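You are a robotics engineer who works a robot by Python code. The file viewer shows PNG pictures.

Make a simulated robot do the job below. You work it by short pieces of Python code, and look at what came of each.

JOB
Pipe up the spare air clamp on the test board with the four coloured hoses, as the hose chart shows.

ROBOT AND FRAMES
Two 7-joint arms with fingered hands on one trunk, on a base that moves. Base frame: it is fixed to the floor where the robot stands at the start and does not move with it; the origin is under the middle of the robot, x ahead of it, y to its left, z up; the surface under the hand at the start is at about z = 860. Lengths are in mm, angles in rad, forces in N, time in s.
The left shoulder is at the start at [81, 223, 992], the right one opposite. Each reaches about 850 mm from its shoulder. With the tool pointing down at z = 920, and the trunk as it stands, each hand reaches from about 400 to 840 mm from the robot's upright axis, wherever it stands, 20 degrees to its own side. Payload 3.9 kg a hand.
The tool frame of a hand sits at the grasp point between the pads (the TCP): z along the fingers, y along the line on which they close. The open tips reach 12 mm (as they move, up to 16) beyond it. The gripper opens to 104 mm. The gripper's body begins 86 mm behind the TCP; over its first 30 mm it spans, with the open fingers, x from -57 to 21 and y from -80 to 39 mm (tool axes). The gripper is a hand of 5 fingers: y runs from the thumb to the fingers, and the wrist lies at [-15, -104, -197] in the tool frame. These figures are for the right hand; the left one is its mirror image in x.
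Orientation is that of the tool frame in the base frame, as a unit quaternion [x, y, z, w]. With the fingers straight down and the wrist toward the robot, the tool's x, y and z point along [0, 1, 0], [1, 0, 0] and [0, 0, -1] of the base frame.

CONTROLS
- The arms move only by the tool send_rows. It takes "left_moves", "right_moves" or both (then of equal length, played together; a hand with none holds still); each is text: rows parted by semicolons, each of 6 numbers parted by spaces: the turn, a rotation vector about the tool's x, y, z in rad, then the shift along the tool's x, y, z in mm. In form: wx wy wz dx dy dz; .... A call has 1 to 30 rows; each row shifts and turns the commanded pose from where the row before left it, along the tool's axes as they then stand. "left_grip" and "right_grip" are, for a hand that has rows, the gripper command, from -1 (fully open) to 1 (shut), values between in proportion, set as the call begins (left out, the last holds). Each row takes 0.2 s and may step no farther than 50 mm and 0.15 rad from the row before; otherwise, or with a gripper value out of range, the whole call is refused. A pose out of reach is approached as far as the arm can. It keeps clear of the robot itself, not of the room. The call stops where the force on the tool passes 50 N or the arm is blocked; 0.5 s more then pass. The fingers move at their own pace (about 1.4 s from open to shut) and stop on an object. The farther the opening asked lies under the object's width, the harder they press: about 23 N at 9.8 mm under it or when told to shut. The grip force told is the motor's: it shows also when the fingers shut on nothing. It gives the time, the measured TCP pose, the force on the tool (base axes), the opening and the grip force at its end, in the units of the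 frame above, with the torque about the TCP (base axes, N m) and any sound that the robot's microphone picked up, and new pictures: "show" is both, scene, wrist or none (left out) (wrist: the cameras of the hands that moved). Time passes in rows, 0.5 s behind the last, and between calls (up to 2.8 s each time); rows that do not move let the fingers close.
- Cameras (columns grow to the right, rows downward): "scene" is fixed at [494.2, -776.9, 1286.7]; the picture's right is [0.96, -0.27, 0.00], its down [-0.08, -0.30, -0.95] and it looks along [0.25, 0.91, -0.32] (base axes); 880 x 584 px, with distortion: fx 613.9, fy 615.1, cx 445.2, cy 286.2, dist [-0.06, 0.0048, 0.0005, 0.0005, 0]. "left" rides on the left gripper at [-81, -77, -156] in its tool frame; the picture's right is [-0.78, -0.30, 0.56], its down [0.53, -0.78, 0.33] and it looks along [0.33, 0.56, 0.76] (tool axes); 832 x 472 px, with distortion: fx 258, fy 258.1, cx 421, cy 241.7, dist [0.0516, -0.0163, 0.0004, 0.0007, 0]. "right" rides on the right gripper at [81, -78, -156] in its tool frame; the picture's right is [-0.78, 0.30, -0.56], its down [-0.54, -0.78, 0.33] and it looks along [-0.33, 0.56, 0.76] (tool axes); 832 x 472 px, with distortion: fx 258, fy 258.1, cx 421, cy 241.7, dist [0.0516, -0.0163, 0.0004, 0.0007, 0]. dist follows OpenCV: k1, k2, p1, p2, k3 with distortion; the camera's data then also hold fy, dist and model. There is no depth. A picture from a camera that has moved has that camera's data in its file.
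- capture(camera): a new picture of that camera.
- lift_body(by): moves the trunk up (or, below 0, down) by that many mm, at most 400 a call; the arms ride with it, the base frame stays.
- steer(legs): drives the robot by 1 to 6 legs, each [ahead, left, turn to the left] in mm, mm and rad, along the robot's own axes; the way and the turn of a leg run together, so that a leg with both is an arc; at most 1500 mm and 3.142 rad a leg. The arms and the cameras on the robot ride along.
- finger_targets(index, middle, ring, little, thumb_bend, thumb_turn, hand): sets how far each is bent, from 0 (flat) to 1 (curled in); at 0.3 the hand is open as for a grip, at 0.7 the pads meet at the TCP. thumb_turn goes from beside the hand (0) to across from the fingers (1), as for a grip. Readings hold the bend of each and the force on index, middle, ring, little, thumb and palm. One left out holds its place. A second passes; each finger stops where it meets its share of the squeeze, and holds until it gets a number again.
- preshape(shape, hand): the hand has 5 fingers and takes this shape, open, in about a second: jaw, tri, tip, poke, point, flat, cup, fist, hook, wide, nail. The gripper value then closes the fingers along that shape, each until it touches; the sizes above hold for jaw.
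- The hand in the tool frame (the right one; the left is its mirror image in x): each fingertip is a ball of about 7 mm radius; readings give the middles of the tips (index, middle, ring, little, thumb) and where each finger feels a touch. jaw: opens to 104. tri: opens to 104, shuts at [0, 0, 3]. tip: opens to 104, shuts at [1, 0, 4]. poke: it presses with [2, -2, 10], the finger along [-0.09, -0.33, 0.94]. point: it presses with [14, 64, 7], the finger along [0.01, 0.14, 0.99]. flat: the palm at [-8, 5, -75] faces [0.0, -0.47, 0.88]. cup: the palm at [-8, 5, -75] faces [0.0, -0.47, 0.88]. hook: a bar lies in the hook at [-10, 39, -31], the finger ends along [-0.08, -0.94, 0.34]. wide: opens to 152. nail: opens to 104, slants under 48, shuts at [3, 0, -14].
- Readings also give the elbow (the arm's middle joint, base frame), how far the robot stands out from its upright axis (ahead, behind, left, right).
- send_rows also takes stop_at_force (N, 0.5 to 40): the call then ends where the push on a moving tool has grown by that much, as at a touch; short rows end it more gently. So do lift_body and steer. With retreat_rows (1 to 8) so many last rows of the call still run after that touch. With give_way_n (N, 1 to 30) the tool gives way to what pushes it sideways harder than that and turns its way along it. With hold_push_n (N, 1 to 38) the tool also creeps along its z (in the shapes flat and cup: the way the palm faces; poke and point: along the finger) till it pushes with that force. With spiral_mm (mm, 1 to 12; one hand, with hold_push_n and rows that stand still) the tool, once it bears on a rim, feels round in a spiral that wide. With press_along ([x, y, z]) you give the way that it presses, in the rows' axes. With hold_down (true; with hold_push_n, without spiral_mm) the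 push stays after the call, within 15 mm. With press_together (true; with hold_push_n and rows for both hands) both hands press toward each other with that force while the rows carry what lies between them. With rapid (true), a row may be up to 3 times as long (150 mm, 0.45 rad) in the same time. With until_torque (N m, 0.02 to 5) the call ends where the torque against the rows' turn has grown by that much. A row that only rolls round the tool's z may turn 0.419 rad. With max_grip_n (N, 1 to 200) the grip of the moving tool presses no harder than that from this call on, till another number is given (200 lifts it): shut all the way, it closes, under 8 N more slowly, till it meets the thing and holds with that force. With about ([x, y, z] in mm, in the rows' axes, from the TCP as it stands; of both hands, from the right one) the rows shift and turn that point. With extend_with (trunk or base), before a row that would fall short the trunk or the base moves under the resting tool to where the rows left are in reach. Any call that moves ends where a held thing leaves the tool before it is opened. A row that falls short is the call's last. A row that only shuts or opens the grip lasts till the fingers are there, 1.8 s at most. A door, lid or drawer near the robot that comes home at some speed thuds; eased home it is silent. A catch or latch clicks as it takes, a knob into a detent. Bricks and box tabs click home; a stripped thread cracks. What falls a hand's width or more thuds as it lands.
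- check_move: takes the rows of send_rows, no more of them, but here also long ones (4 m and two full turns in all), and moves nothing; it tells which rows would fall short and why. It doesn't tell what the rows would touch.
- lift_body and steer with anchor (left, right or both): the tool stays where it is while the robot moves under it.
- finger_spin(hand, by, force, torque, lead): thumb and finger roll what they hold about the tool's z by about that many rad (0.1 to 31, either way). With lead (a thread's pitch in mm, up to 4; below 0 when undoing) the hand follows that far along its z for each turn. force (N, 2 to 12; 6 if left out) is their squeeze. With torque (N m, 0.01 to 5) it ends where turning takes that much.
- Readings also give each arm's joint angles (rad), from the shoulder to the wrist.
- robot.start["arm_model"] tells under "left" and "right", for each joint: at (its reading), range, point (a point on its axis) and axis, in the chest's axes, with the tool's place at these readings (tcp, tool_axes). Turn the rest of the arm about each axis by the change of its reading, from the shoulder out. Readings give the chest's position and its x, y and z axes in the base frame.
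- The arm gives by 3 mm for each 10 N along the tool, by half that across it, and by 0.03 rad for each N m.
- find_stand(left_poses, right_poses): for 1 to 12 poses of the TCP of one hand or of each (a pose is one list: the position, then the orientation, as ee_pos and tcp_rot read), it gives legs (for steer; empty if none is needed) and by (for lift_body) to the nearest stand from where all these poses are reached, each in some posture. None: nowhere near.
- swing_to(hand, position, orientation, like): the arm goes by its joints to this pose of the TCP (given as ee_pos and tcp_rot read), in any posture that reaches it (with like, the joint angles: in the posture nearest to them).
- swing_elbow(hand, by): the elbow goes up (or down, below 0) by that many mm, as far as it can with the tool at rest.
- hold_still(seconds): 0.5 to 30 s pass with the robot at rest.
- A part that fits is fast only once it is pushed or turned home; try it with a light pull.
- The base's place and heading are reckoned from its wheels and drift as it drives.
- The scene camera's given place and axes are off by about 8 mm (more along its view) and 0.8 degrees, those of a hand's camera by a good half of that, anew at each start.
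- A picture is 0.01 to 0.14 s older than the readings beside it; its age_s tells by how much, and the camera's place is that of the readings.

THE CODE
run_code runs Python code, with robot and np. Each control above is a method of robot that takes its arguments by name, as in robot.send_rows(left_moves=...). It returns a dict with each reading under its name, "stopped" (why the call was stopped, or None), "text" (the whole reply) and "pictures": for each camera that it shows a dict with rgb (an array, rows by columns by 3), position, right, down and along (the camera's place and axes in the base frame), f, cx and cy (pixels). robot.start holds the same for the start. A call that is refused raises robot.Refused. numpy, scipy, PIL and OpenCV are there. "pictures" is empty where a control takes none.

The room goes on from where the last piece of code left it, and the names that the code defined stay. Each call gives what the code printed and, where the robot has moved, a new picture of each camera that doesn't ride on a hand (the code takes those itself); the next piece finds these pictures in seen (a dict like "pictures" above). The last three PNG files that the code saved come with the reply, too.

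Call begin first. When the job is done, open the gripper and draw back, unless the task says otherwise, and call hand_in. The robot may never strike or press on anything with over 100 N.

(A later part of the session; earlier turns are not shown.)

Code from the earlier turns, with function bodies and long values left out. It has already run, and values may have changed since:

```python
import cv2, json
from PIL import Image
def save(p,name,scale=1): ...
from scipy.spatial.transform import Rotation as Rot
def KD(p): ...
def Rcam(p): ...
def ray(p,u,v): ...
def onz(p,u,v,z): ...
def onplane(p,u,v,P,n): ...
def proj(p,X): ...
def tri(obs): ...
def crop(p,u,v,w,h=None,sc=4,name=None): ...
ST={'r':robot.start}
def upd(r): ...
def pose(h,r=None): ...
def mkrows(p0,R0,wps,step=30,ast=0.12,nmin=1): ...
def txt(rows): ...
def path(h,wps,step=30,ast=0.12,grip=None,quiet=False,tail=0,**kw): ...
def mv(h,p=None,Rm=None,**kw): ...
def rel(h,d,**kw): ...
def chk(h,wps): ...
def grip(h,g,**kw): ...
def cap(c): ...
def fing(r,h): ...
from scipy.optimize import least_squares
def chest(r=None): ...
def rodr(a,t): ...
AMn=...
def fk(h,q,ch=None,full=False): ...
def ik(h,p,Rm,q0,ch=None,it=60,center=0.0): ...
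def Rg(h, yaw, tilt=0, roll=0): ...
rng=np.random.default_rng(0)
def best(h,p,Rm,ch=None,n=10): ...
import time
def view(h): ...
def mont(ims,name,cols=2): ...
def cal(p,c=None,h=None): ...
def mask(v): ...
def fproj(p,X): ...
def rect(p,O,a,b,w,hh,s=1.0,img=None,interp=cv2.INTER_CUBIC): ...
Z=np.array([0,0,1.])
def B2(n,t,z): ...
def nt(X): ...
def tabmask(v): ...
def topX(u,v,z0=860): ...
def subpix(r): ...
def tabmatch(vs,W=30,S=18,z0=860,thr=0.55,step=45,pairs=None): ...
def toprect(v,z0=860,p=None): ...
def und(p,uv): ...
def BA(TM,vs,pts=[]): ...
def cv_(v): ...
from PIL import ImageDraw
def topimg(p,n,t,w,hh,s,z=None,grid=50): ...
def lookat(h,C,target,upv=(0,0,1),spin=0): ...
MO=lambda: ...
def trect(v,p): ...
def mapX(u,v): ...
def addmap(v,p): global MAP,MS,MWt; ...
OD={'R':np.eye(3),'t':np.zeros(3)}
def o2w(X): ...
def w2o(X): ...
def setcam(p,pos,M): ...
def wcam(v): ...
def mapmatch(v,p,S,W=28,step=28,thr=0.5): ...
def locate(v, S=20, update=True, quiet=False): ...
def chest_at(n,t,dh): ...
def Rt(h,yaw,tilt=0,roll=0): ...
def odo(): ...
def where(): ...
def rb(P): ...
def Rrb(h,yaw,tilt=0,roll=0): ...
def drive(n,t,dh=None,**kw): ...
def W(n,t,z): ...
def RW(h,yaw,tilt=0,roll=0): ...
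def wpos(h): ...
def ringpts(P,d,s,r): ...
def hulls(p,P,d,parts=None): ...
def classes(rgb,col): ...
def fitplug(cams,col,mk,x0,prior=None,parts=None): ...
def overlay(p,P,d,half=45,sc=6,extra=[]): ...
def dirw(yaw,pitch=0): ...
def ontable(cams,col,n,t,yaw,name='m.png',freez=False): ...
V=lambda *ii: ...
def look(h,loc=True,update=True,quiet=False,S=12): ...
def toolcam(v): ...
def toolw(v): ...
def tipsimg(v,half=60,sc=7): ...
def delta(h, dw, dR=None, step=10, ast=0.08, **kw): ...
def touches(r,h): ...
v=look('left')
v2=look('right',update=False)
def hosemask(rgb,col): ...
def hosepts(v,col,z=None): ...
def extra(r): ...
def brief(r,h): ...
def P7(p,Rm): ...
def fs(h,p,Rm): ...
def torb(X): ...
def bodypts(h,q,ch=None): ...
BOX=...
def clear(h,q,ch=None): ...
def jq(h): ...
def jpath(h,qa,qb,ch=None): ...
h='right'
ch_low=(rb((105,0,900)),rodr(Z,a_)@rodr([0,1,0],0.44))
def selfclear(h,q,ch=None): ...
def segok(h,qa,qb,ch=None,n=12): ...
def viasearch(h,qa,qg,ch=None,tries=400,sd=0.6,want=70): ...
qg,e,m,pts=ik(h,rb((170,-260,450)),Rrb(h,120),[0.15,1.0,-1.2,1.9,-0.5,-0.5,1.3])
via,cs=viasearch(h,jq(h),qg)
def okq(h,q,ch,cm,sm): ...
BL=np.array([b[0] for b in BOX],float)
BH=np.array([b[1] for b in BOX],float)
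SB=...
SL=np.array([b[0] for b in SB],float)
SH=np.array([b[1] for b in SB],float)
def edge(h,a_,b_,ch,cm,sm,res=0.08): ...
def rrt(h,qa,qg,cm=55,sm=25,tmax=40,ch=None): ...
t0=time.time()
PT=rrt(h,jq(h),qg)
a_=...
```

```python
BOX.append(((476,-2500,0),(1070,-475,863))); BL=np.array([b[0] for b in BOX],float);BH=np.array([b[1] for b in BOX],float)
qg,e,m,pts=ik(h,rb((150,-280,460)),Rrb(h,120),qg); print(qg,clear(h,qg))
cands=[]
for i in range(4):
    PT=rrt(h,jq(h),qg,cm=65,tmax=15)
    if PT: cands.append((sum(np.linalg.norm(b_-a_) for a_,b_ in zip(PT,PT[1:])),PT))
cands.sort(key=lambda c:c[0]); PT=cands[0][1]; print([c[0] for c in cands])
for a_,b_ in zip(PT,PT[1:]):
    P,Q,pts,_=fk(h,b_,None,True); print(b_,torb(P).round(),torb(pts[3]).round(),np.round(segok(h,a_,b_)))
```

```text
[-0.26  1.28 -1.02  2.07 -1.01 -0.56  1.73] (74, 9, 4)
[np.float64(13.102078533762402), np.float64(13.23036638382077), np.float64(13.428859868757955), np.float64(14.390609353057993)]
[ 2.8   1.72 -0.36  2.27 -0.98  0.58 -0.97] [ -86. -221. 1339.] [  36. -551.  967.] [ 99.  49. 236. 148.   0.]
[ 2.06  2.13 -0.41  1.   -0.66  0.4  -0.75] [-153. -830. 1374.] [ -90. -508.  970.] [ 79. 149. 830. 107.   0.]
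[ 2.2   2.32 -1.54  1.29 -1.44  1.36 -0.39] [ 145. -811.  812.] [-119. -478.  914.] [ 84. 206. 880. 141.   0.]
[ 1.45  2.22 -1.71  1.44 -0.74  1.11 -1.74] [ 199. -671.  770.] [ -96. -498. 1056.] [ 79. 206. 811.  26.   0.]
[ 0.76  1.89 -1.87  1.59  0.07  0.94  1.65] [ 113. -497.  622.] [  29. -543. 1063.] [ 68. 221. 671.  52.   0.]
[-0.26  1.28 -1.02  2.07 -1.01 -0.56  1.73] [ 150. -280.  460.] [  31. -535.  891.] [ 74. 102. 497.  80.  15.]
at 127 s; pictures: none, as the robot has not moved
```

```python
def resample(PT,n):
    PT=np.array(PT);s=np.r_[0,np.cumsum(np.linalg.norm(np.diff(PT,axis=0),axis=1))];u=np.linspace(0,s[-1],n)
    return np.array([np.interp(u,s,PT[:,k]) for k in range(7)]).T
def smooth(h,PT,cm=62,sm=45,tmax=25,n=45,ch=None):
    ch=ch or chest(); Q=resample(PT,n);t0=time.time()
    while time.time()-t0<tmax:
        i,j=sorted(rng.choice(n,2,replace=False))
        if j-i<2: continue
        ks=rng.random(7)<0.3; al=rng.choice([1,0.5,0.25]); C=Q[i:j+1].copy(); lin=np.linspace(Q[i],Q[j],j-i+1); C[:,ks]+=al*(lin-C)[:,ks]
        if not ks.any(): continue
        if all(okq(h,C[k],ch,cm,sm) for k in rng.permutation(len(C))): Q[i:j+1]=C
    return Q
def simplify(h,Q,cm=55,sm=35,ch=None):
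    ch=ch or chest(); out=[Q[0]];i=0
    while i<len(Q)-1:
        j=len(Q)-1
        while j>i+1:
            if edge(h,Q[i],Q[j],ch,cm,sm,0.05):
                s=segok(h,Q[i],Q[j],ch)
                if s[3]<120 and s[4]<30: break
            j-=1
        out.append(Q[j]);i=j
    return out
Q=smooth(h,PT); PT2=simplify(h,Q)
for a_,b_ in zip(PT2,PT2[1:]):
    P,Q_,pts,_=fk(h,b_,None,True); print(b_,torb(P).round(),torb(pts[3]).round(),np.round(segok(h,a_,b_)))
```

```text
[ 2.49  1.7  -0.56  1.91 -1.29  0.86 -1.33] [ 151. -395. 1433.] [  40. -552.  986.] [ 62.  49. 395. 106.   0.]
[ 2.46  1.87 -0.41  1.73 -1.23  0.64 -1.16] [  -7. -510. 1458.] [  -8. -541.  953.] [ 57. 256. 510.  10.   0.]
[ 2.39  1.96 -0.39  1.64 -1.22  0.55 -1.08] [ -43. -568. 1455.] [ -34. -531.  944.] [ 58. 248. 568.   2.   0.]
[ 2.31  2.04 -0.4   1.45 -1.21  0.56 -1.  ] [ -63. -668. 1433.] [ -58. -521.  942.] [ 61. 240. 668.   3.   0.]
[ 2.23  2.11 -0.52  1.3  -1.21  0.58 -0.92] [ -38. -764. 1388.] [ -78. -511.  944.] [ 50. 232. 764.   4.   0.]
[ 2.16  2.15 -0.64  1.22 -1.2   0.59 -0.83] [   1. -824. 1343.] [ -90. -506.  951.] [ 60. 228. 824.   3.   0.]
[ 2.08  2.16 -0.76  1.17 -1.19  0.61 -0.75] [  48. -865. 1297.] [ -94. -505.  962.] [ 60. 227. 865.   2.   0.]
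[ 1.92  2.18 -0.99  1.19 -1.18  0.64 -0.59] [ 151. -895. 1196.] [-100. -503.  985.] [ 55. 225. 895.   9.   0.]
[ 1.69  2.21 -1.34  1.28 -1.16  0.68 -0.34] [ 218. -893.  987.] [-103. -499. 1020.] [ 62. 223. 899.  20.   0.]
[ 1.53  2.18 -1.53  1.35 -1.15  0.69 -0.17] [ 218. -865.  859.] [ -90. -505. 1042.] [ 55. 223. 893.   7.   0.]
[ 1.3   2.12 -1.6   1.44 -1.13  0.65  0.08] [ 218. -821.  771.] [ -59. -515. 1069.] [ 57. 227. 865.   5.   0.]
[ 1.07  2.03 -1.61  1.54 -1.11  0.6   0.32] [ 218. -762.  690.] [ -17. -528. 1078.] [ 57. 235. 821.   5.   0.]
[ 0.75  1.87 -1.57  1.66 -1.09  0.4   0.65] [ 211. -667.  585.] [  38. -545. 1059.] [ 57. 246. 762.   9.   0.]
[ 0.36  1.64 -1.41  1.82 -1.06  0.03  1.07] [ 199. -512.  486.] [  78. -554.  996.] [ 56. 259. 667.  12.   0.]
[-0.26  1.28 -1.02  2.07 -1.01 -0.56  1.73] [ 150. -280.  460.] [  31. -535.  891.] [ 59. 102. 512.  20.   8.]
at 127 s; pictures: none, as the robot has not moved
```

```python
def showpath(h,PT,ch=None):
    for a_,b_ in zip(PT,PT[1:]):
        P,Q_,pts,_=fk(h,b_,ch,True); print(np.round(b_,2),torb(P).round(),'el',torb(pts[3]).round(),'wr',torb(pts[5]).round(),np.round(segok(h,np.array(a_),np.array(b_),ch)),jpath(h,np.array(a_),np.array(b_),ch))
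PT=[jq(h)]+[np.array(q) for q in ([2.0,1.4,-1.4,2.05,-1.5,0.7,-1.6],[1.9,1.75,-1.55,1.75,-1.4,0.0,-1.2],[1.85,2.0,-1.57,1.3,-1.3,0,-0.8],[1.8,2.0,-1.57,0.85,-1.2,0,-0.4],[1.2,1.85,-1.57,0.9,-1.2,0,0.1],[0.65,1.65,-1.5,1.2,-1.1,0,0.6],[0.15,1.4,-1.3,1.65,-1.05,-0.2,1.2])]+[qg]
showpath(h,PT)
```

```text
[ 2.    1.4  -1.4   2.05 -1.5   0.7  -1.6 ] [ 536. -233. 1022.] el [ 149. -545. 1009.] wr [ 385. -380. 1100.] [ 90.  49. 236.  37.   8.] (90, 3, 0)
[ 1.9   1.75 -1.55  1.75 -1.4   0.   -1.2 ] [ 554. -550. 1072.] el [  37. -552.  989.] wr [ 338. -572. 1020.] [ -2. 246. 550.  34.   0.] (-2, 3, 1)
[ 1.85  2.   -1.57  1.3  -1.3   0.   -0.8 ] [ 345. -881. 1038.] el [ -43. -532.  988.] wr [ 175. -742.  995.] [-47. 248. 881.  35.   0.] (-48, 3, 2)
[ 1.8   2.   -1.57  0.85 -1.2   0.   -0.4 ] [  139. -1023.  1026.] el [ -43. -532.  994.] wr [  62. -816.  992.] [ -38.  248. 1023.   15.    0.] (-38, 3, 4)
[ 1.2   1.85 -1.57  0.9  -1.2   0.    0.1 ] [  246. -1001.   900.] el [  18. -546. 1033.] wr [ 147. -804.  940.] [  28.  248. 1023.   22.    0.] (28, 3, 4)
[ 0.65  1.65 -1.5   1.2  -1.1   0.    0.6 ] [ 280. -834.  603.] el [  74. -554.  998.] wr [ 194. -704.  763.] [ -26.  260. 1001.   40.    0.] (-26, 9, 4)
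[ 0.15  1.4  -1.3   1.65 -1.05 -0.2   1.2 ] [ 180. -493.  406.] el [  73. -545.  917.] wr [ 125. -492.  623.] [ -5. 188. 834.  38.   0.] (-5, 9, 4)
[-0.26  1.28 -1.02  2.07 -1.01 -0.56  1.73] [ 150. -280.  460.] el [  31. -535.  891.] wr [  67. -345.  657.] [ 68. 102. 493.  17.   0.] (68, 9, 4)
at 127 s; pictures: none, as the robot has not moved
```

```python
BOX[3]=((476,-2500,845),(1070,-820,930)); BOX.append(((650,-2500,845),(1070,-900,1250))); BL=np.array([b[0] for b in BOX],float);BH=np.array([b[1] for b in BOX],float)
def pen(h,q,ch,cm,sm):
    b=bodypts(h,q,ch); X=nt((b[:,:3]@OD['R'].T)+OD['t'])
    def sd(X,L_,H_):
        e=np.maximum(L_[:,None]-X,X-H_[:,None]); return np.linalg.norm(np.maximum(e,0),axis=2)+np.minimum(e.max(2),0)
    d=(sd(X,BL,BH)-b[:,3]).min(0); s=(sd(torb(b[4:,:3]),SL,SH)-b[4:,3]).min(0)
    return np.r_[np.maximum(cm-d,0),np.maximum(sm-s,0)]
def optpath(h,PT,cm=80,sm=45,ch=None):
    ch=ch or chest(); PT=np.array(PT,float); rg=AMn[h]['rg']; n=len(PT)-2
    def res(x):
        Q=np.r_[PT[:1],x.reshape(n,7),PT[-1:]]; out=[np.diff(Q,axis=0).ravel()*15]
        for i in range(len(Q)-1):
            for u in (0.33,0.67,1): out.append(pen(h,Q[i]+(Q[i+1]-Q[i])*u,ch,cm,sm))
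        return np.concatenate(out)
    lo=np.tile(rg[:,0]+0.15,n);hi=np.tile(rg[:,1]-0.15,n)
    s=least_squares(res,np.clip(PT[1:-1].ravel(),lo+1e-3,hi-1e-3),bounds=(lo,hi),max_nfev=25,diff_step=None); return list(np.r_[PT[:1],s.x.reshape(n,7),PT[-1:]])
t0=time.time();PT3=optpath(h,PT);print(time.time()-t0); showpath(h,PT3)
```

```text
17.787425756454468
[ 2.05  1.64 -1.34  2.17 -1.58  0.94 -1.5 ] [ 488. -322. 1012.] el [  71. -554.  996.] wr [ 315. -419. 1115.] [106.  49. 322.  23.   7.] (106, 0, 5)
[ 1.96  2.22 -1.39  2.06 -1.57  0.29 -1.09] [ 399. -578. 1087.] el [-105. -499.  970.] wr [ 177. -565. 1059.] [ 73. 222. 578.  27.   0.] (73, 3, 4)
[ 1.77  2.23 -1.35  1.61 -1.53 -0.   -0.69] [ 302. -797. 1134.] el [-108. -497. 1006.] wr [ 124. -685. 1059.] [ 74. 221. 797.  15.   0.] (74, 8, 6)
[ 1.41  2.13 -1.42  1.13 -1.46 -0.04 -0.25] [ 202. -964. 1062.] el [ -67. -514. 1058.] wr [  80. -778. 1036.] [ 75. 221. 964.  16.   0.] (75, 3, 4)
[ 0.92  1.98 -1.59  1.01 -1.34  0.01  0.25] [ 175. -993.  887.] el [   5. -534. 1079.] wr [  97. -794.  955.] [ 79. 234. 993.  19.   0.] (79, 3, 5)
[ 0.47  1.78 -1.56  1.23 -1.21 -0.05  0.74] [ 176. -875.  640.] el [  65. -550. 1038.] wr [ 124. -725.  798.] [ 77. 250. 993.  29.   0.] (77, 9, 5)
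[ 0.09  1.51 -1.31  1.63 -1.11 -0.26  1.23] [ 159. -570.  436.] el [  74. -551.  952.] wr [ 105. -536.  651.] [ 81. 251. 875.  31.   0.] (81, 9, 4)
[-0.26  1.28 -1.02  2.07 -1.01 -0.56  1.73] [ 150. -280.  460.] el [  31. -535.  891.] wr [  67. -345.  657.] [ 74. 102. 570.  24.  14.] (74, 9, 4)
at 127 s; pictures: none, as the robot has not moved
```

```python
def hop(h,q):
    P,Q_=fk(h,q); r=upd(robot.swing_to(hand=h,position=[float(x) for x in P],orientation=[float(x) for x in Rot.from_matrix(Q_).as_quat()],like=[float(x) for x in q]))
    e=np.abs(jq(h)-q).max(); print('hop t',r['time'],torb(pose(h)[0]).round(),'qerr %.2f'%e,'clear',clear(h,jq(h)),extra(r) or ''); return r,e
for q in PT3[1:]:
    r,e=hop(h,q)
    if r['stopped'] or e>0.35: print(jq(h)); break
vb=[look(h,loc=False)]; save(vb[0],'r.png',1.5)
```

```text
hop t 128.9 [ 488. -323. 1012.] qerr 0.10 clear (118, 9, 4) 
hop t 130.9 [ 397. -579. 1087.] qerr 0.15 clear (79, 8, 6) 
hop t 134.3 [ 301. -797. 1134.] qerr 0.96 clear (74, 8, 1) 
[ 0.81  2.4  -1.34  1.61 -1.24 -0.71 -0.3 ]
at 135 s; pictures: scene, r.png
```

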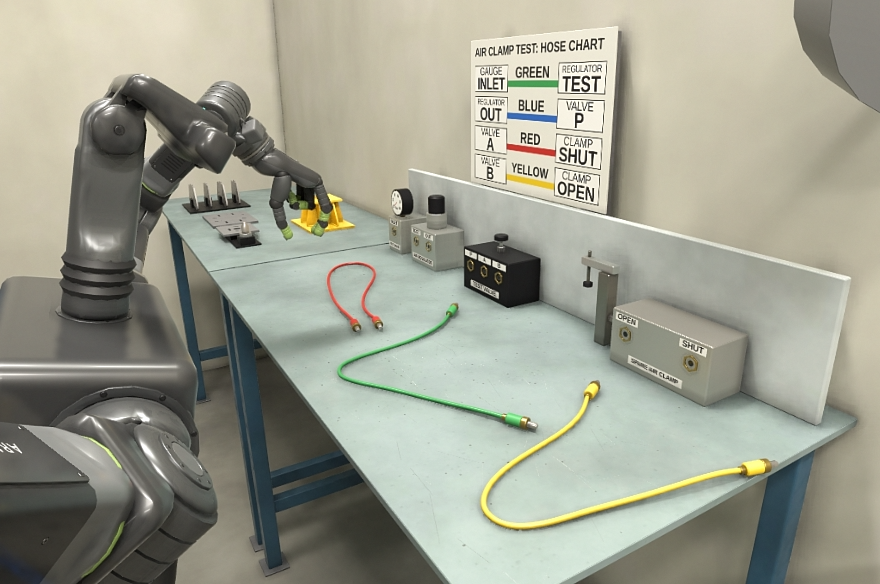

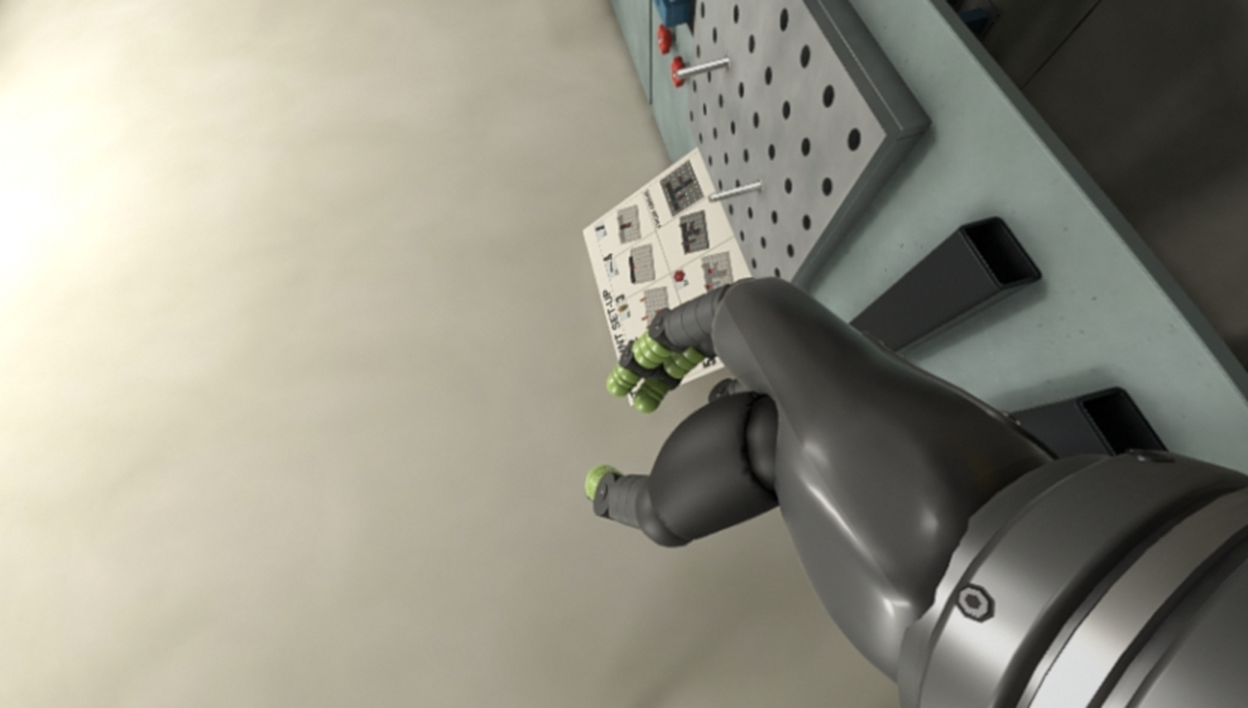

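```python
def follow(h,qs,sub=3,minc=45,step=35,ast=0.12):
    for qa,qb in zip(qs,qs[1:]):
        wps=[fk(h,qa+(qb-qa)*u) for u in np.linspace(0,1,sub+1)[1:]]
        r=path(h,wps,step=step,ast=ast,quiet=True); c=clear(h,jq(h)); err=np.linalg.norm(pose(h)[0]-wps[-1][0])
        print('t',r['time'],torb(pose(h)[0]).round(),jq(h),'err %.0f'%err,'clear',c,extra(r) or '')
        if r['stopped'] or c[0]<minc or err>15: return False
    return True
ok=follow(h,PT3[3:])
vb=[look(h,loc=False)]; save(vb[0],'r.png',1.5)
```

```text
t 136.9 [ 200. -965. 1061.] [ 0.79  2.17 -1.49  1.12 -1.27 -0.41  0.13] err 1 clear (91, 8, 1) 
t 138.6 [ 171. -993.  885.] [ 0.67  1.98 -1.57  1.01 -1.57 -0.11  0.68] err 2 clear (110, 3, 5) 
t 140.9 [ 174. -877.  639.] [ 0.52  1.77 -1.6   1.22 -1.27 -0.05  0.78] err 2 clear (104, 9, 4) 
t 143.9 [ 161. -568.  439.] [ 0.45  1.51 -1.69  1.63 -1.14 -0.29  1.29] err 3 clear (88, 9, 4) 
t 147.0 [ 151. -281.  464.] [ 0.34  1.33 -1.7   2.08 -1.06 -0.7   1.89] err 1 clear (75, 9, 4)
at 147 s; pictures: scene, r.png
```

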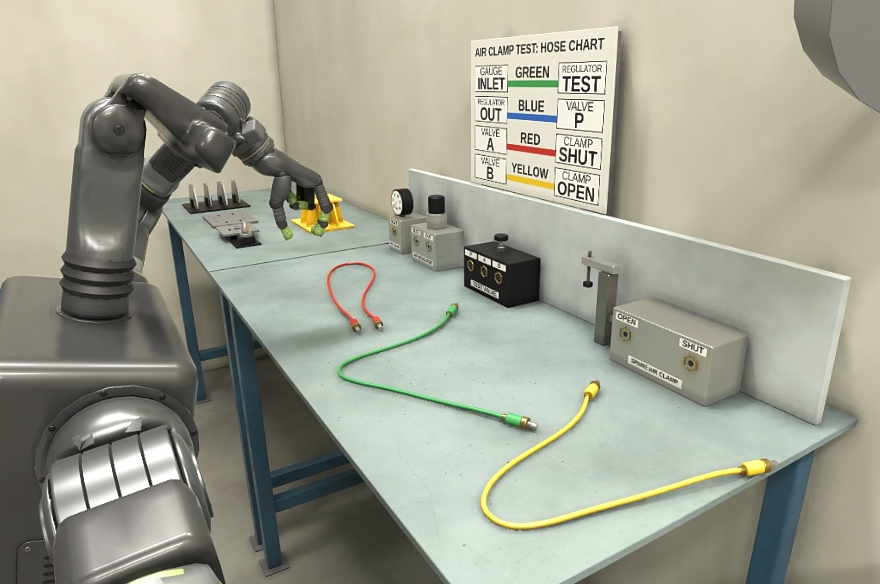

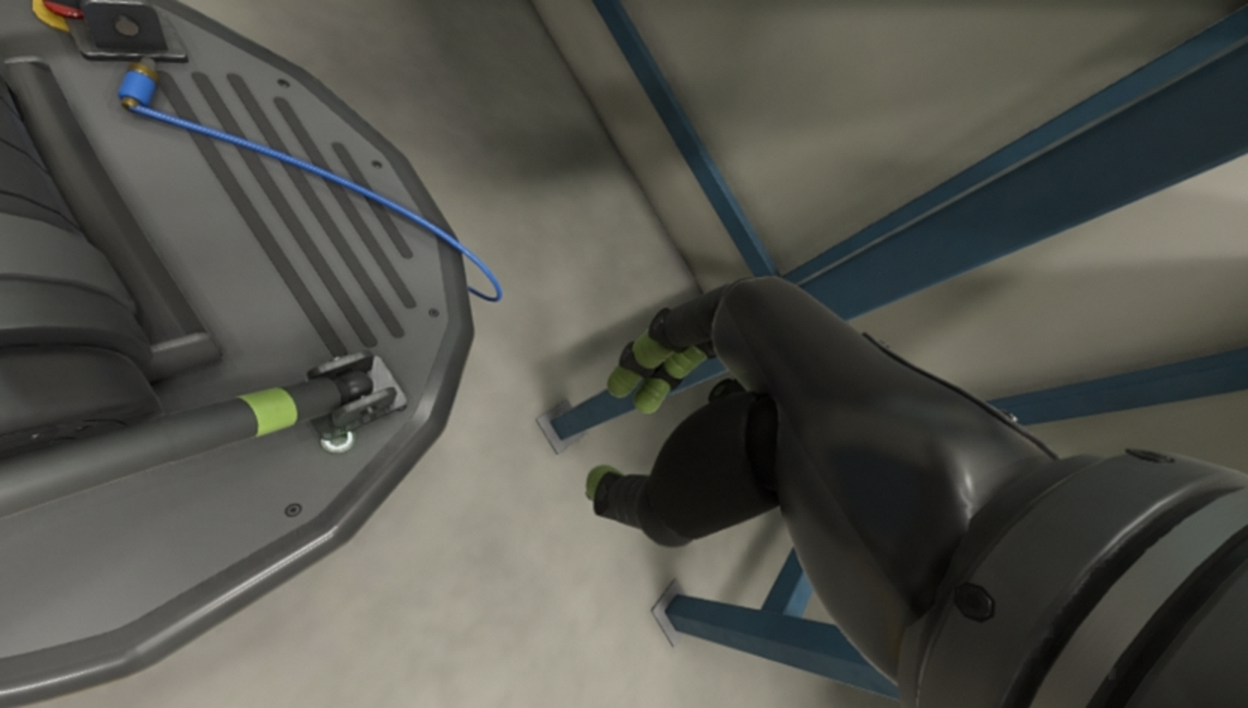

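```python
for P,yaw,tl,ro in (((250,-190,430),125,0,0),((290,-90,400),130,0,0),((300,-120,380),100,15,0)):
    chk(h,[(rb(P),Rrb(h,yaw,tl,ro))])
    r=mv(h,rb(P),Rrb(h,yaw,tl,ro),step=20,ast=0.08,tail=1); print(torb(pose(h)[0]),jq(h),torb(r['right_elbow'])); vb.append(look(h,loc=False))
mont(vb,'m.png')
```

```text
every row is in reach
right fingertips at the last pose, as now bent (base frame): [[521.0, -260.0, 425.0], [534.0, -271.0, 425.0], [528.0, -305.0, 484.0], [536.0, -314.0, 491.0], [497.0, -303.0, 426.0]]
right t 149.5 w-pos [ 417.7 -408.2  427.9] F(ntz) [ 0.4 -0.4  1. ] w 33.5 gf 0.0 
[ 250.7  -192.12  427.9 ] [ 0.61  1.03 -1.7   1.98 -0.52 -0.67  1.44] [ 138.08 -495.41  818.5 ]
every row is in reach
right fingertips at the last pose, as now bent (base frame): [[531.0, -152.0, 396.0], [545.0, -161.0, 396.0], [542.0, -196.0, 455.0], [551.0, -204.0, 462.0], [511.0, -197.0, 397.0]]
right t 151.5 w-pos [ 457.9 -305.   400.3] F(ntz) [-0.1  0.5  0.3] w 33.5 gf 0.1 
[291.55 -89.21 400.3 ] [ 0.74  0.71 -1.76  1.8  -0.3  -0.73  1.28] [ 198.21 -424.98  760.7 ]
every row is in reach
right fingertips at the last pose, as now bent (base frame): [[559.0, -184.0, 378.0], [566.0, -199.0, 374.0], [552.0, -241.0, 426.0], [556.0, -254.0, 430.0], [519.0, -214.0, 377.0]]
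right t 153.9 w-pos [ 465.5 -336.7  379.2] F(ntz) [ 0.7 -0.1 -0.5] w 33.5 gf 0.1 
[ 298.9  -120.95  379.2 ] [ 0.48  0.76 -1.48  1.7  -0.5  -0.65  1.83] [ 135.12 -435.3   749.2 ]
at 154 s; pictures: scene, m.png
```

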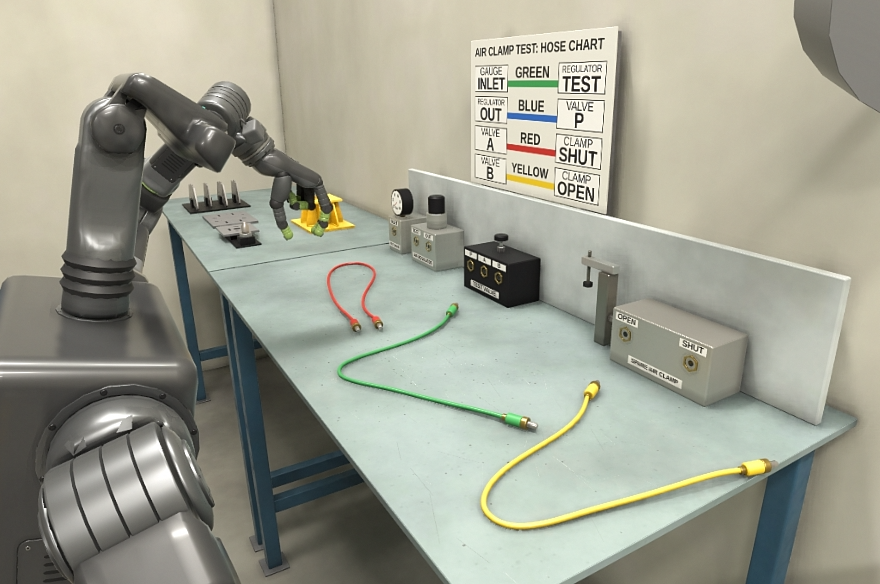

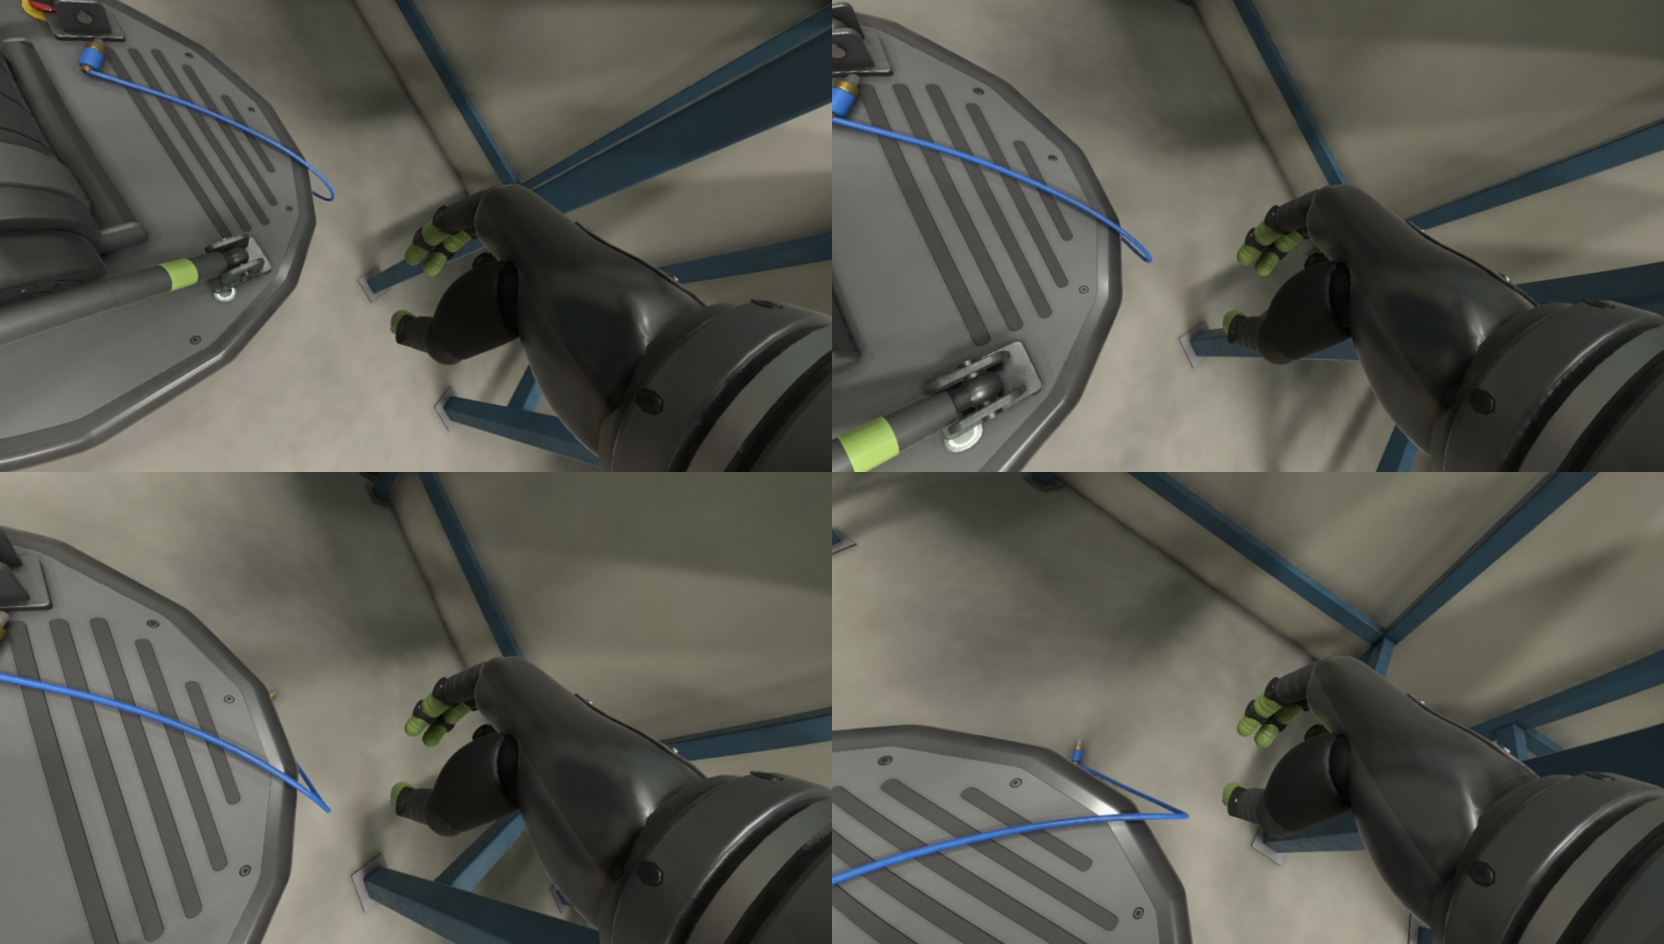

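```python
from scipy.interpolate import CubicSpline
from scipy.spatial import cKDTree
def rbcam(v):
    p=cal(v); p_,a_=odo(); Rz=rodr(Z,-a_); return setcam(p,Rz@(p['position']-p_),Rz@Rcam(p))
def bluepx(v):
    hsv=cv2.cvtColor(v['rgb'],cv2.COLOR_RGB2HSV).astype(int); m=(hsv[...,0]>=106)&(hsv[...,0]<=118)&(hsv[...,1]>115)&(hsv[...,2]>75)
    vv,uu=np.nonzero(m); return np.c_[uu,vv].astype(float)
def fithose(vs,K,gate=25):
    cs=[rbcam(v) for v in vs]; K=np.array(K,float); n=len(K); u=np.linspace(0,n-1,500)
    for g in (gate,10,6):
        C=CubicSpline(np.arange(n),K)(u); px=[]
        for v,c in zip(vs,cs):
            b=bluepx(v); d,i=cKDTree(np.array(fproj(c,C)).T).query(b); b=b[(d<g)&(i>8)&(i<490)]; px.append(b[::max(1,len(b)//400)])
        def res(x):
            Kx=x.reshape(n,3); C=CubicSpline(np.arange(n),Kx)(u); out=[]
            for b,c in zip(px,cs):
                q=np.array(fproj(c,C)).T; d,i=cKDTree(q).query(b); i=np.clip(i,1,498); t=q[i+1]-q[i-1]; t/=np.linalg.norm(t,axis=1)[:,None]+1e-9; e=b-q[i]
                out.append(e[:,0]*t[:,1]-e[:,1]*t[:,0])
            L_=np.linalg.norm(np.diff(Kx,axis=0),axis=1)
            return np.r_[np.concatenate(out),np.diff(Kx,2,axis=0).ravel()*0.1,(L_-L0_)*0.3,(Kx[[0,-1]]-K0[[0,-1]]).ravel()*0.5]
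        K0=K.copy();L0_=np.linalg.norm(np.diff(K,axis=0),axis=1); s=least_squares(res,K.ravel(),loss='soft_l1',f_scale=2,max_nfev=25);K=s.x.reshape(n,3)
    print('rms',np.sqrt(np.mean(s.fun**2))); return K,CubicSpline(np.arange(n),K)(u)
K=[(83,92,262),(140,25,262),(200,-35,260),(245,-80,250),(275,-108,220),(285,-100,175),(287,-55,125),(288,20,65),(288,98,8)]
K,C=fithose(vb+[v,v2],K); print(K, 'len',np.linalg.norm(np.diff(C,axis=0),axis=1).sum())
cs=[rbcam(x) for x in vb]
for obs in ([(0,289,208),(1,1083-832,289),(2,245,870-472),(3,1138-832,912-472)],[(0,251,109),(1,1052-832,157),(2,229,698-472),(3,1015-832,782-472)],[(0,189,55),(1,978-832,91),(2,153,623-472),(3,885-832,760-472)]):
    print('screw',tri([(cs[i],u_,v_) for i,u_,v_ in obs]))
ims=[]
for x,c in zip(vb,cs):
    im=Image.fromarray(x['rgb']).crop((0,0,416,472)); dr=ImageDraw.Draw(im)
    for q in np.array(fproj(c,C[::8])).T: dr.ellipse([q[0]-1,q[1]-1,q[0]+1,q[1]+1],fill=(255,0,0))
    ims.append(im)
mont(ims,'m.png',4)
```

```text
rms 1.6853703021420101
[[  82.51   86.4   256.1 ]
 [ 156.56   36.57  254.94]
 [ 210.05  -23.39  259.12]
 [ 249.1   -80.16  253.21]
 [ 271.4  -111.72  221.01]
 [ 277.23  -95.9   176.01]
 [ 279.82  -48.87  126.75]
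 [ 281.6    20.46   65.79]
 [ 282.24   96.6     6.63]] len 598.4411556065684
screw (array([ 184.57, -120.43,  251.13]), [0.3, 0.6, 0.2, 0.2])
screw (array([216.1 ,  36.28, 251.  ]), [0.3, 1.0, 0.2, 0.5])
screw (array([182.37, 121.46, 251.75]), [0.5, 1.2, 0.3, 0.5])
at 154 s; pictures: m.png
```

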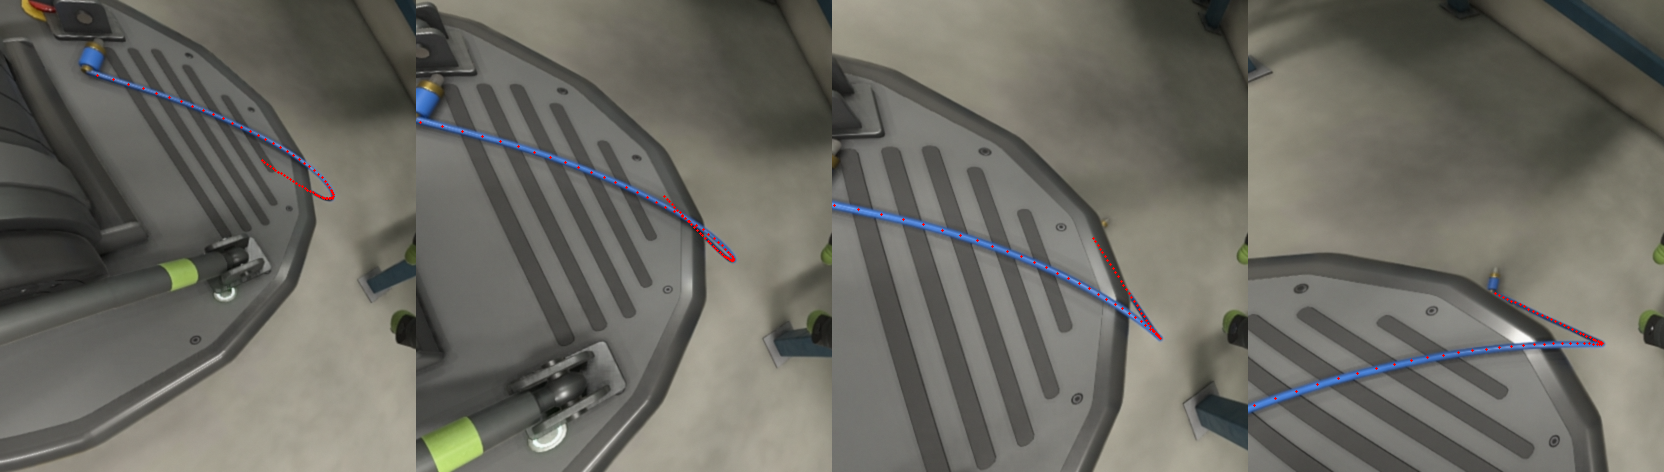

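```python
for obs in ([(1,1120-832,225),(2,297,775-472)],[(1,1122-832,297),(2,291,860-472)],[(1,1087-832,162),(2,268,685-472)]):
    X,e=tri([(cs[i],u_,v_) for i,u_,v_ in obs]); print('rim',X,np.hypot(*X[:2]),e)
mv('left',rb((440,330,1220)),Rrb('left',-90,0))
mv('right',rb((290,-130,460)),Rrb('right',135,10),step=20)
r=upd(robot.preshape(shape='tip',hand='right')); r=grip('right',0.25)
for b in (-40,-35,-35):
    r=upd(robot.lift_body(by=b)); c0,C0=chest(); print(extra(r),torb(c0),np.degrees(np.arcsin(-C0[2,0])),r['trunk travel left (down, up)'],'L',clear('left',jq('left')),torb(r['left_elbow']),'R',clear('right',jq('right')),torb(pose('right')[0]))
    if r['stopped'] or clear('left',jq('left'))[0]<35: break
for i in range(175,270,12): print(i,C[i],np.hypot(*C[i,:2]).round(),((C[i+2]-C[i-2])/np.linalg.norm(C[i+2]-C[i-2])))
for tl in (0,15,25):
    Rm=Rrb(h,138,tl); print(tl); chk(h,[(rb((266,-106,234))+Rm[:,2]*-40,Rm),(rb((266,-106,234))+Rm[:,2]*12,Rm)])
```

```text
rim [250.43 -60.39 241.2 ] 257.6063015243069 [1.1, 1.1]
rim [ 223.87 -142.16  202.28] 265.1902969313947 [0.9, 0.9]
rim [276.3   80.79 156.8 ] 287.86975774953703 [2.0, 2.0]
left t 156.6 w-pos [ 603.4  115.3 1220.2] F(ntz) [-0.2 -0.4  0.9] w 34.6 gf 0.0 
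right t 158.2 w-pos [ 454.1 -345.6  461.3] F(ntz) [0.  0.1 0. ] w 33.5 gf 0.0 
[] [ 62.69  -1.18 954.4 ] 19.026986015897005 [-85.0, 306.0] L (161, 0, 0) [ 219.12  467.   1129.3 ] R (7, 9, 1) [ 289.25 -129.47  420.6 ]
['the left hand was carried 25.0 mm aside'] [ 84.26  -0.87 911.3 ] 23.51634570853825 [-50.0, 341.0] L (118, 0, 0) [ 242.69  464.79 1078.9 ] R (6, 9, 1) [ 289.5  -130.06  387.  ]
['the left hand was carried 38.0 mm aside'] [107.66  -0.75 866.6 ] 28.420990213412647 [-15.0, 376.0] L (65, 0, 0) [ 273.93  466.98 1019.8 ] R (5, 9, 1) [ 290.1 -129.4  351.4]
175 [242.69 -70.25 256.24] 253.0 [ 0.54 -0.82 -0.19]
187 [249.04 -80.06 253.25] 262.0 [ 0.51 -0.8  -0.31]
199 [254.77 -89.03 249.03] 270.0 [ 0.49 -0.76 -0.43]
211 [259.84 -96.89 243.69] 277.0 [ 0.45 -0.69 -0.56]
223 [ 264.23 -103.41  237.4 ] 284.0 [ 0.42 -0.59 -0.69]
235 [ 267.92 -108.31  230.34] 289.0 [ 0.37 -0.44 -0.82]
247 [ 270.88 -111.34  222.67] 293.0 [ 0.3  -0.23 -0.92]
259 [ 273.1  -112.29  214.56] 295.0 [ 0.22  0.01 -0.98]
0
right hand would fall short: row 2 (row 2: the arm would meet the robot's body; short by 11.0 mm and 0.0 rad; no clear posture reaches the last pose from here; it does with the base 0.0 mm ahead and 100.0 to the left; it does with the tool turned by [-0.227, 0.122, 0.0] rad about the base axes; with extend_with the robot looks for a place from which the rows are in reach)
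right fingertips at the last pose, as now bent (base frame): [[517.0, -176.0, 217.0], [512.0, -206.0, 268.0], [525.0, -216.0, 276.0], [534.0, -222.0, 283.0], [493.0, -224.0, 218.0]]
15
every row is in reach
right fingertips at the last pose, as now bent (base frame): [[514.0, -174.0, 217.0], [520.0, -210.0, 264.0], [534.0, -221.0, 268.0], [545.0, -227.0, 272.0], [490.0, -222.0, 218.0]]
25
right hand would fall short: row 2 (row 2: the arm would meet the robot's body; short by 5.0 mm and 0.0 rad; no clear posture reaches the last pose from here; it does with the base 0.0 mm ahead and 100.0 to the left; it does with the tool turned by [-0.209, 0.105, 0.105] rad about the base axes; with extend_with the robot looks for a place from which the rows are in reach)
right fingertips at the last pose, as now bent (base frame): [[511.0, -173.0, 218.0], [524.0, -213.0, 261.0], [539.0, -223.0, 262.0], [550.0, -230.0, 263.0], [488.0, -221.0, 219.0]]
at 164 s; pictures: scene
```

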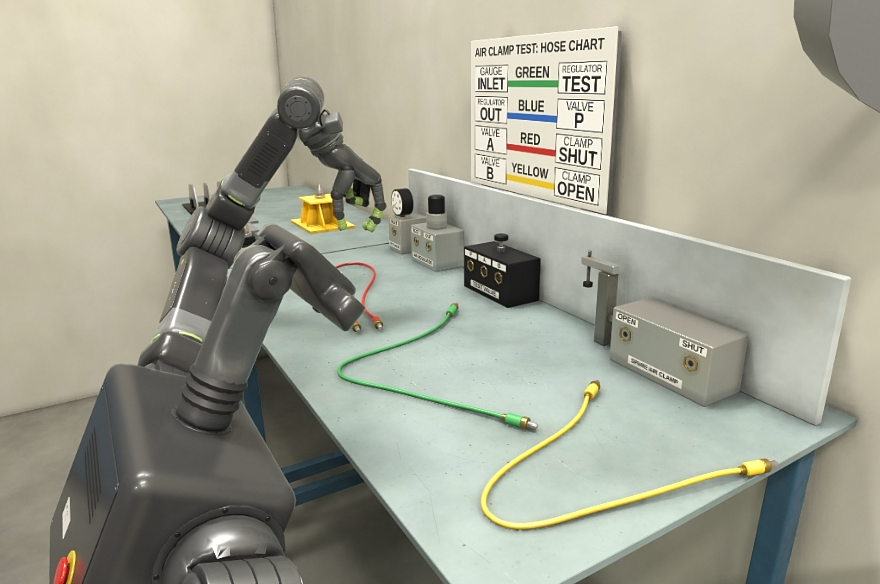

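```python
BOXgap=BOX.pop(9); BL=np.array([b[0] for b in BOX],float);BH=np.array([b[1] for b in BOX],float)
Rm=Rrb(h,138,15); H0=rb((266,-106,234))
for d in (-70,-30):
    r=mv(h,H0+Rm[:,2]*d,Rm,step=12,ast=0.06,tail=1); print(torb(pose(h)[0]),jq(h),clear(h,jq(h))); vb.append(look(h,loc=False))
def hoseimg(v,C,half=110,sc=4):
    c=rbcam(v); u,w=fproj(toolcam(v),np.zeros(3)); u0,v0=int(u-half),int(w-half); im=Image.fromarray(v['rgb']).crop((u0,v0,u0+2*half,v0+2*half)).resize((2*half*sc,)*2,Image.BICUBIC); dr=ImageDraw.Draw(im)
    for k,q in enumerate((np.array(fproj(c,C[5::8])).T-[u0,v0]+0.5)*sc): dr.ellipse([q[0]-2,q[1]-2,q[0]+2,q[1]+2],fill=(255,0,0) if k!=28 else (255,255,0))
    return im
K,C=fithose(vb+[v,v2],K,12); print(C[229],C[223],C[235])
mont([hoseimg(vb[-2],C),hoseimg(vb[-1],C)],'m.png')
p_,R_=pose(h); print(((np.array([rb(x) for x in C[190:270:8]])-p_)@R_).round(1),vb[-1]['tips'])
```

```text
right t 166.1 w-pos [ 445.6 -334.6  301.4] F(ntz) [ 0.8  0.4 -0.7] w 40.1 gf 0.0 
[ 279.06 -118.74  301.4 ] [ 0.29  0.86 -0.91  1.99  0.53 -0.5   0.12] (21, 1, 1)
right t 167.8 w-pos [ 438.  -326.9  261.3] F(ntz) [ 0.3  0.  -0.1] w 40.1 gf 0.1 
[ 271.46 -111.01  261.3 ] [ 0.32  0.8  -0.97  1.84  0.54 -0.41  0.06] (29, 1, 1)
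rms 1.8956813427947745
[ 268.16 -108.63  230.62] [ 266.32 -106.25  234.14] [ 269.8  -110.57  226.97]
[[ 26.3   6.2  18.6]
 [ 19.1   4.4  20. ]
 [ 12.4   2.8  22. ]
 [  6.2   1.4  24.6]
 [  0.6   0.3  27.6]
 [ -4.4  -0.4  31.2]
 [ -8.8  -0.8  35.1]
 [-12.3  -0.7  39.4]
 [-15.1  -0.2  44.1]
 [-17.    0.7  49. ]] [[  0.   26.8   4.1]
 [ -8.7  -4.2 -46.5]
 [-24.7  -6.7 -55. ]
 [-36.7  -7.5 -61.7]
 [  0.5 -27.7   2.9]]
at 168 s; pictures: scene, m.png
```

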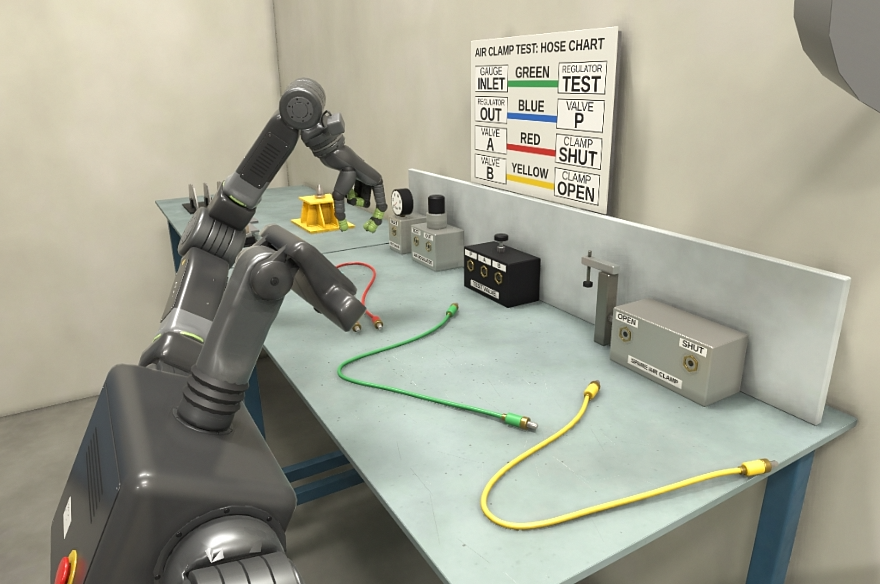

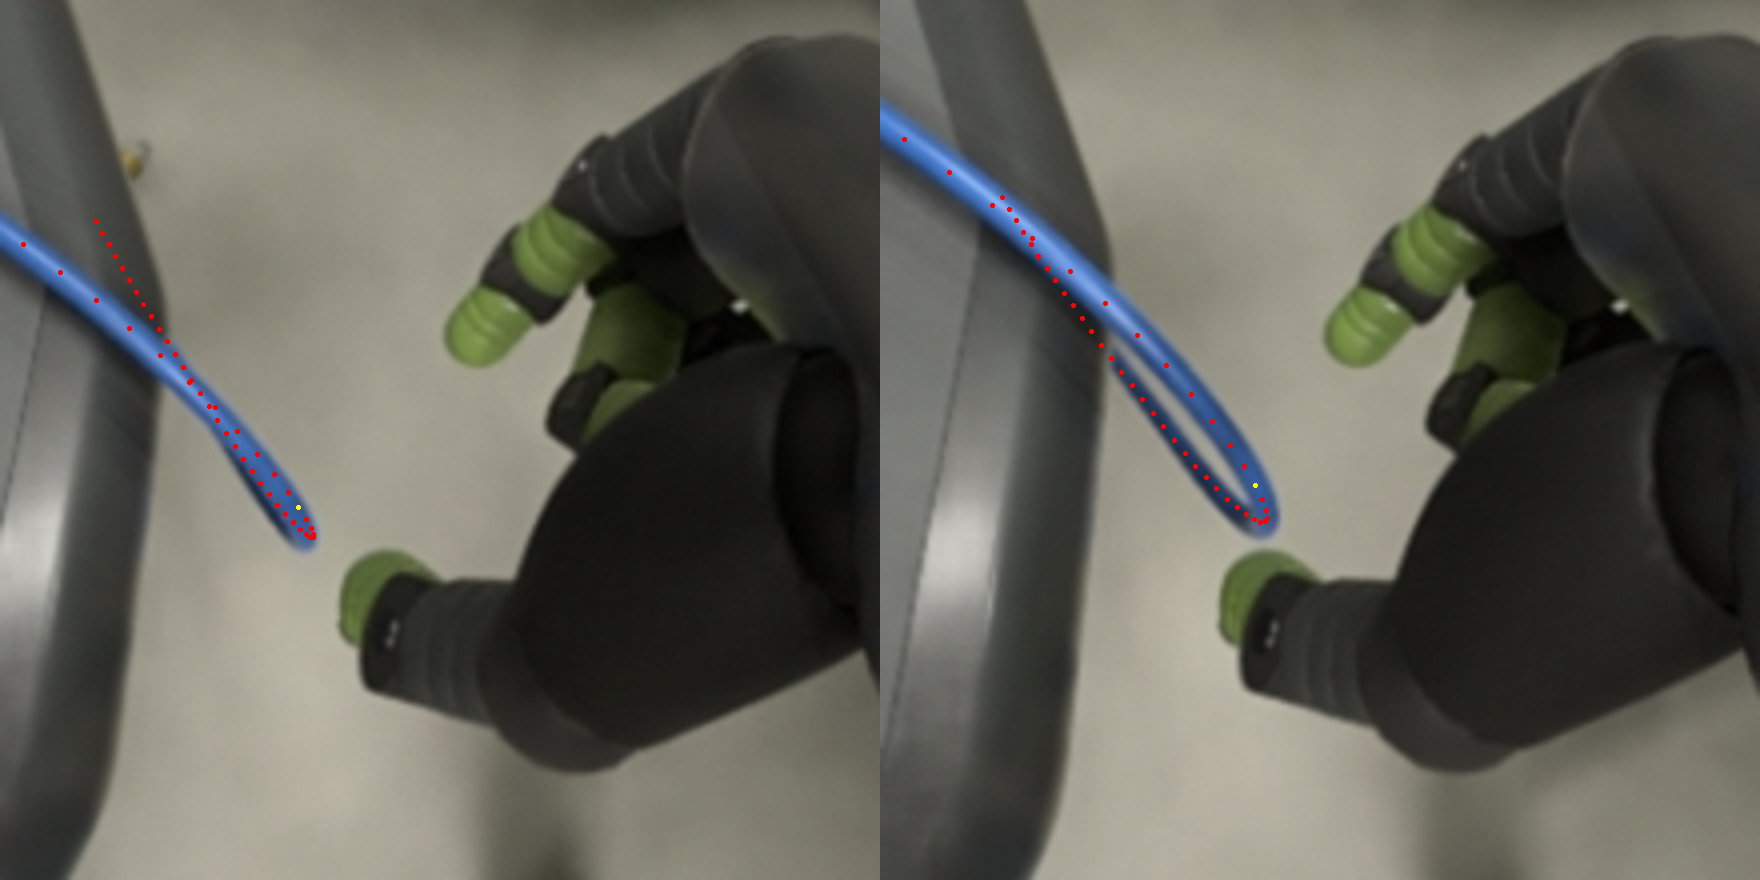

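```python
p_,R_=pose(h)
for d in (44,42,40,38):
    t_=p_+R_@np.array([1,1,d]); rr=robot.check_move(right_moves=txt(mkrows(p_,R_,[(t_,R_)],10)))
    print(d,rr['text'][:90])
    if rr['text'].startswith('every'): break
r=mv(h,t_,R_,step=4,stop_at_force=4); print(torb(pose(h)[0])); x1=look(h,loc=False)
p_,R_=pose(h); print(((np.array([rb(x) for x in C[190:270:8]])-p_)@R_).round(1))
hoseimg(x1,C).save('m.png')
```

```text
44 right hand would fall short: row 5 (row 5: the arm would meet the robot's body; short by 6
42 right hand would fall short: row 5 (row 5: the arm would meet the robot's body; short by 3
40 every row is in reach
right fingertips at the last pose, as now bent (base frame): [[513.0
right t 170.7 w-pos [ 430.3 -318.9  225.3] F(ntz) [ 0.1 -0.1  0.2] w 40.1 gf 0.1 
[ 263.84 -102.97  225.3 ]
[[ 24.9   5.  -18.9]
 [ 17.7   3.2 -17.5]
 [ 11.    1.6 -15.5]
 [  4.7   0.2 -12.9]
 [ -0.9  -0.9  -9.9]
 [ -5.9  -1.6  -6.3]
 [-10.2  -2.   -2.4]
 [-13.8  -1.9   1.9]
 [-16.5  -1.4   6.6]
 [-18.5  -0.5  11.5]]
at 171 s; pictures: scene, m.png
```

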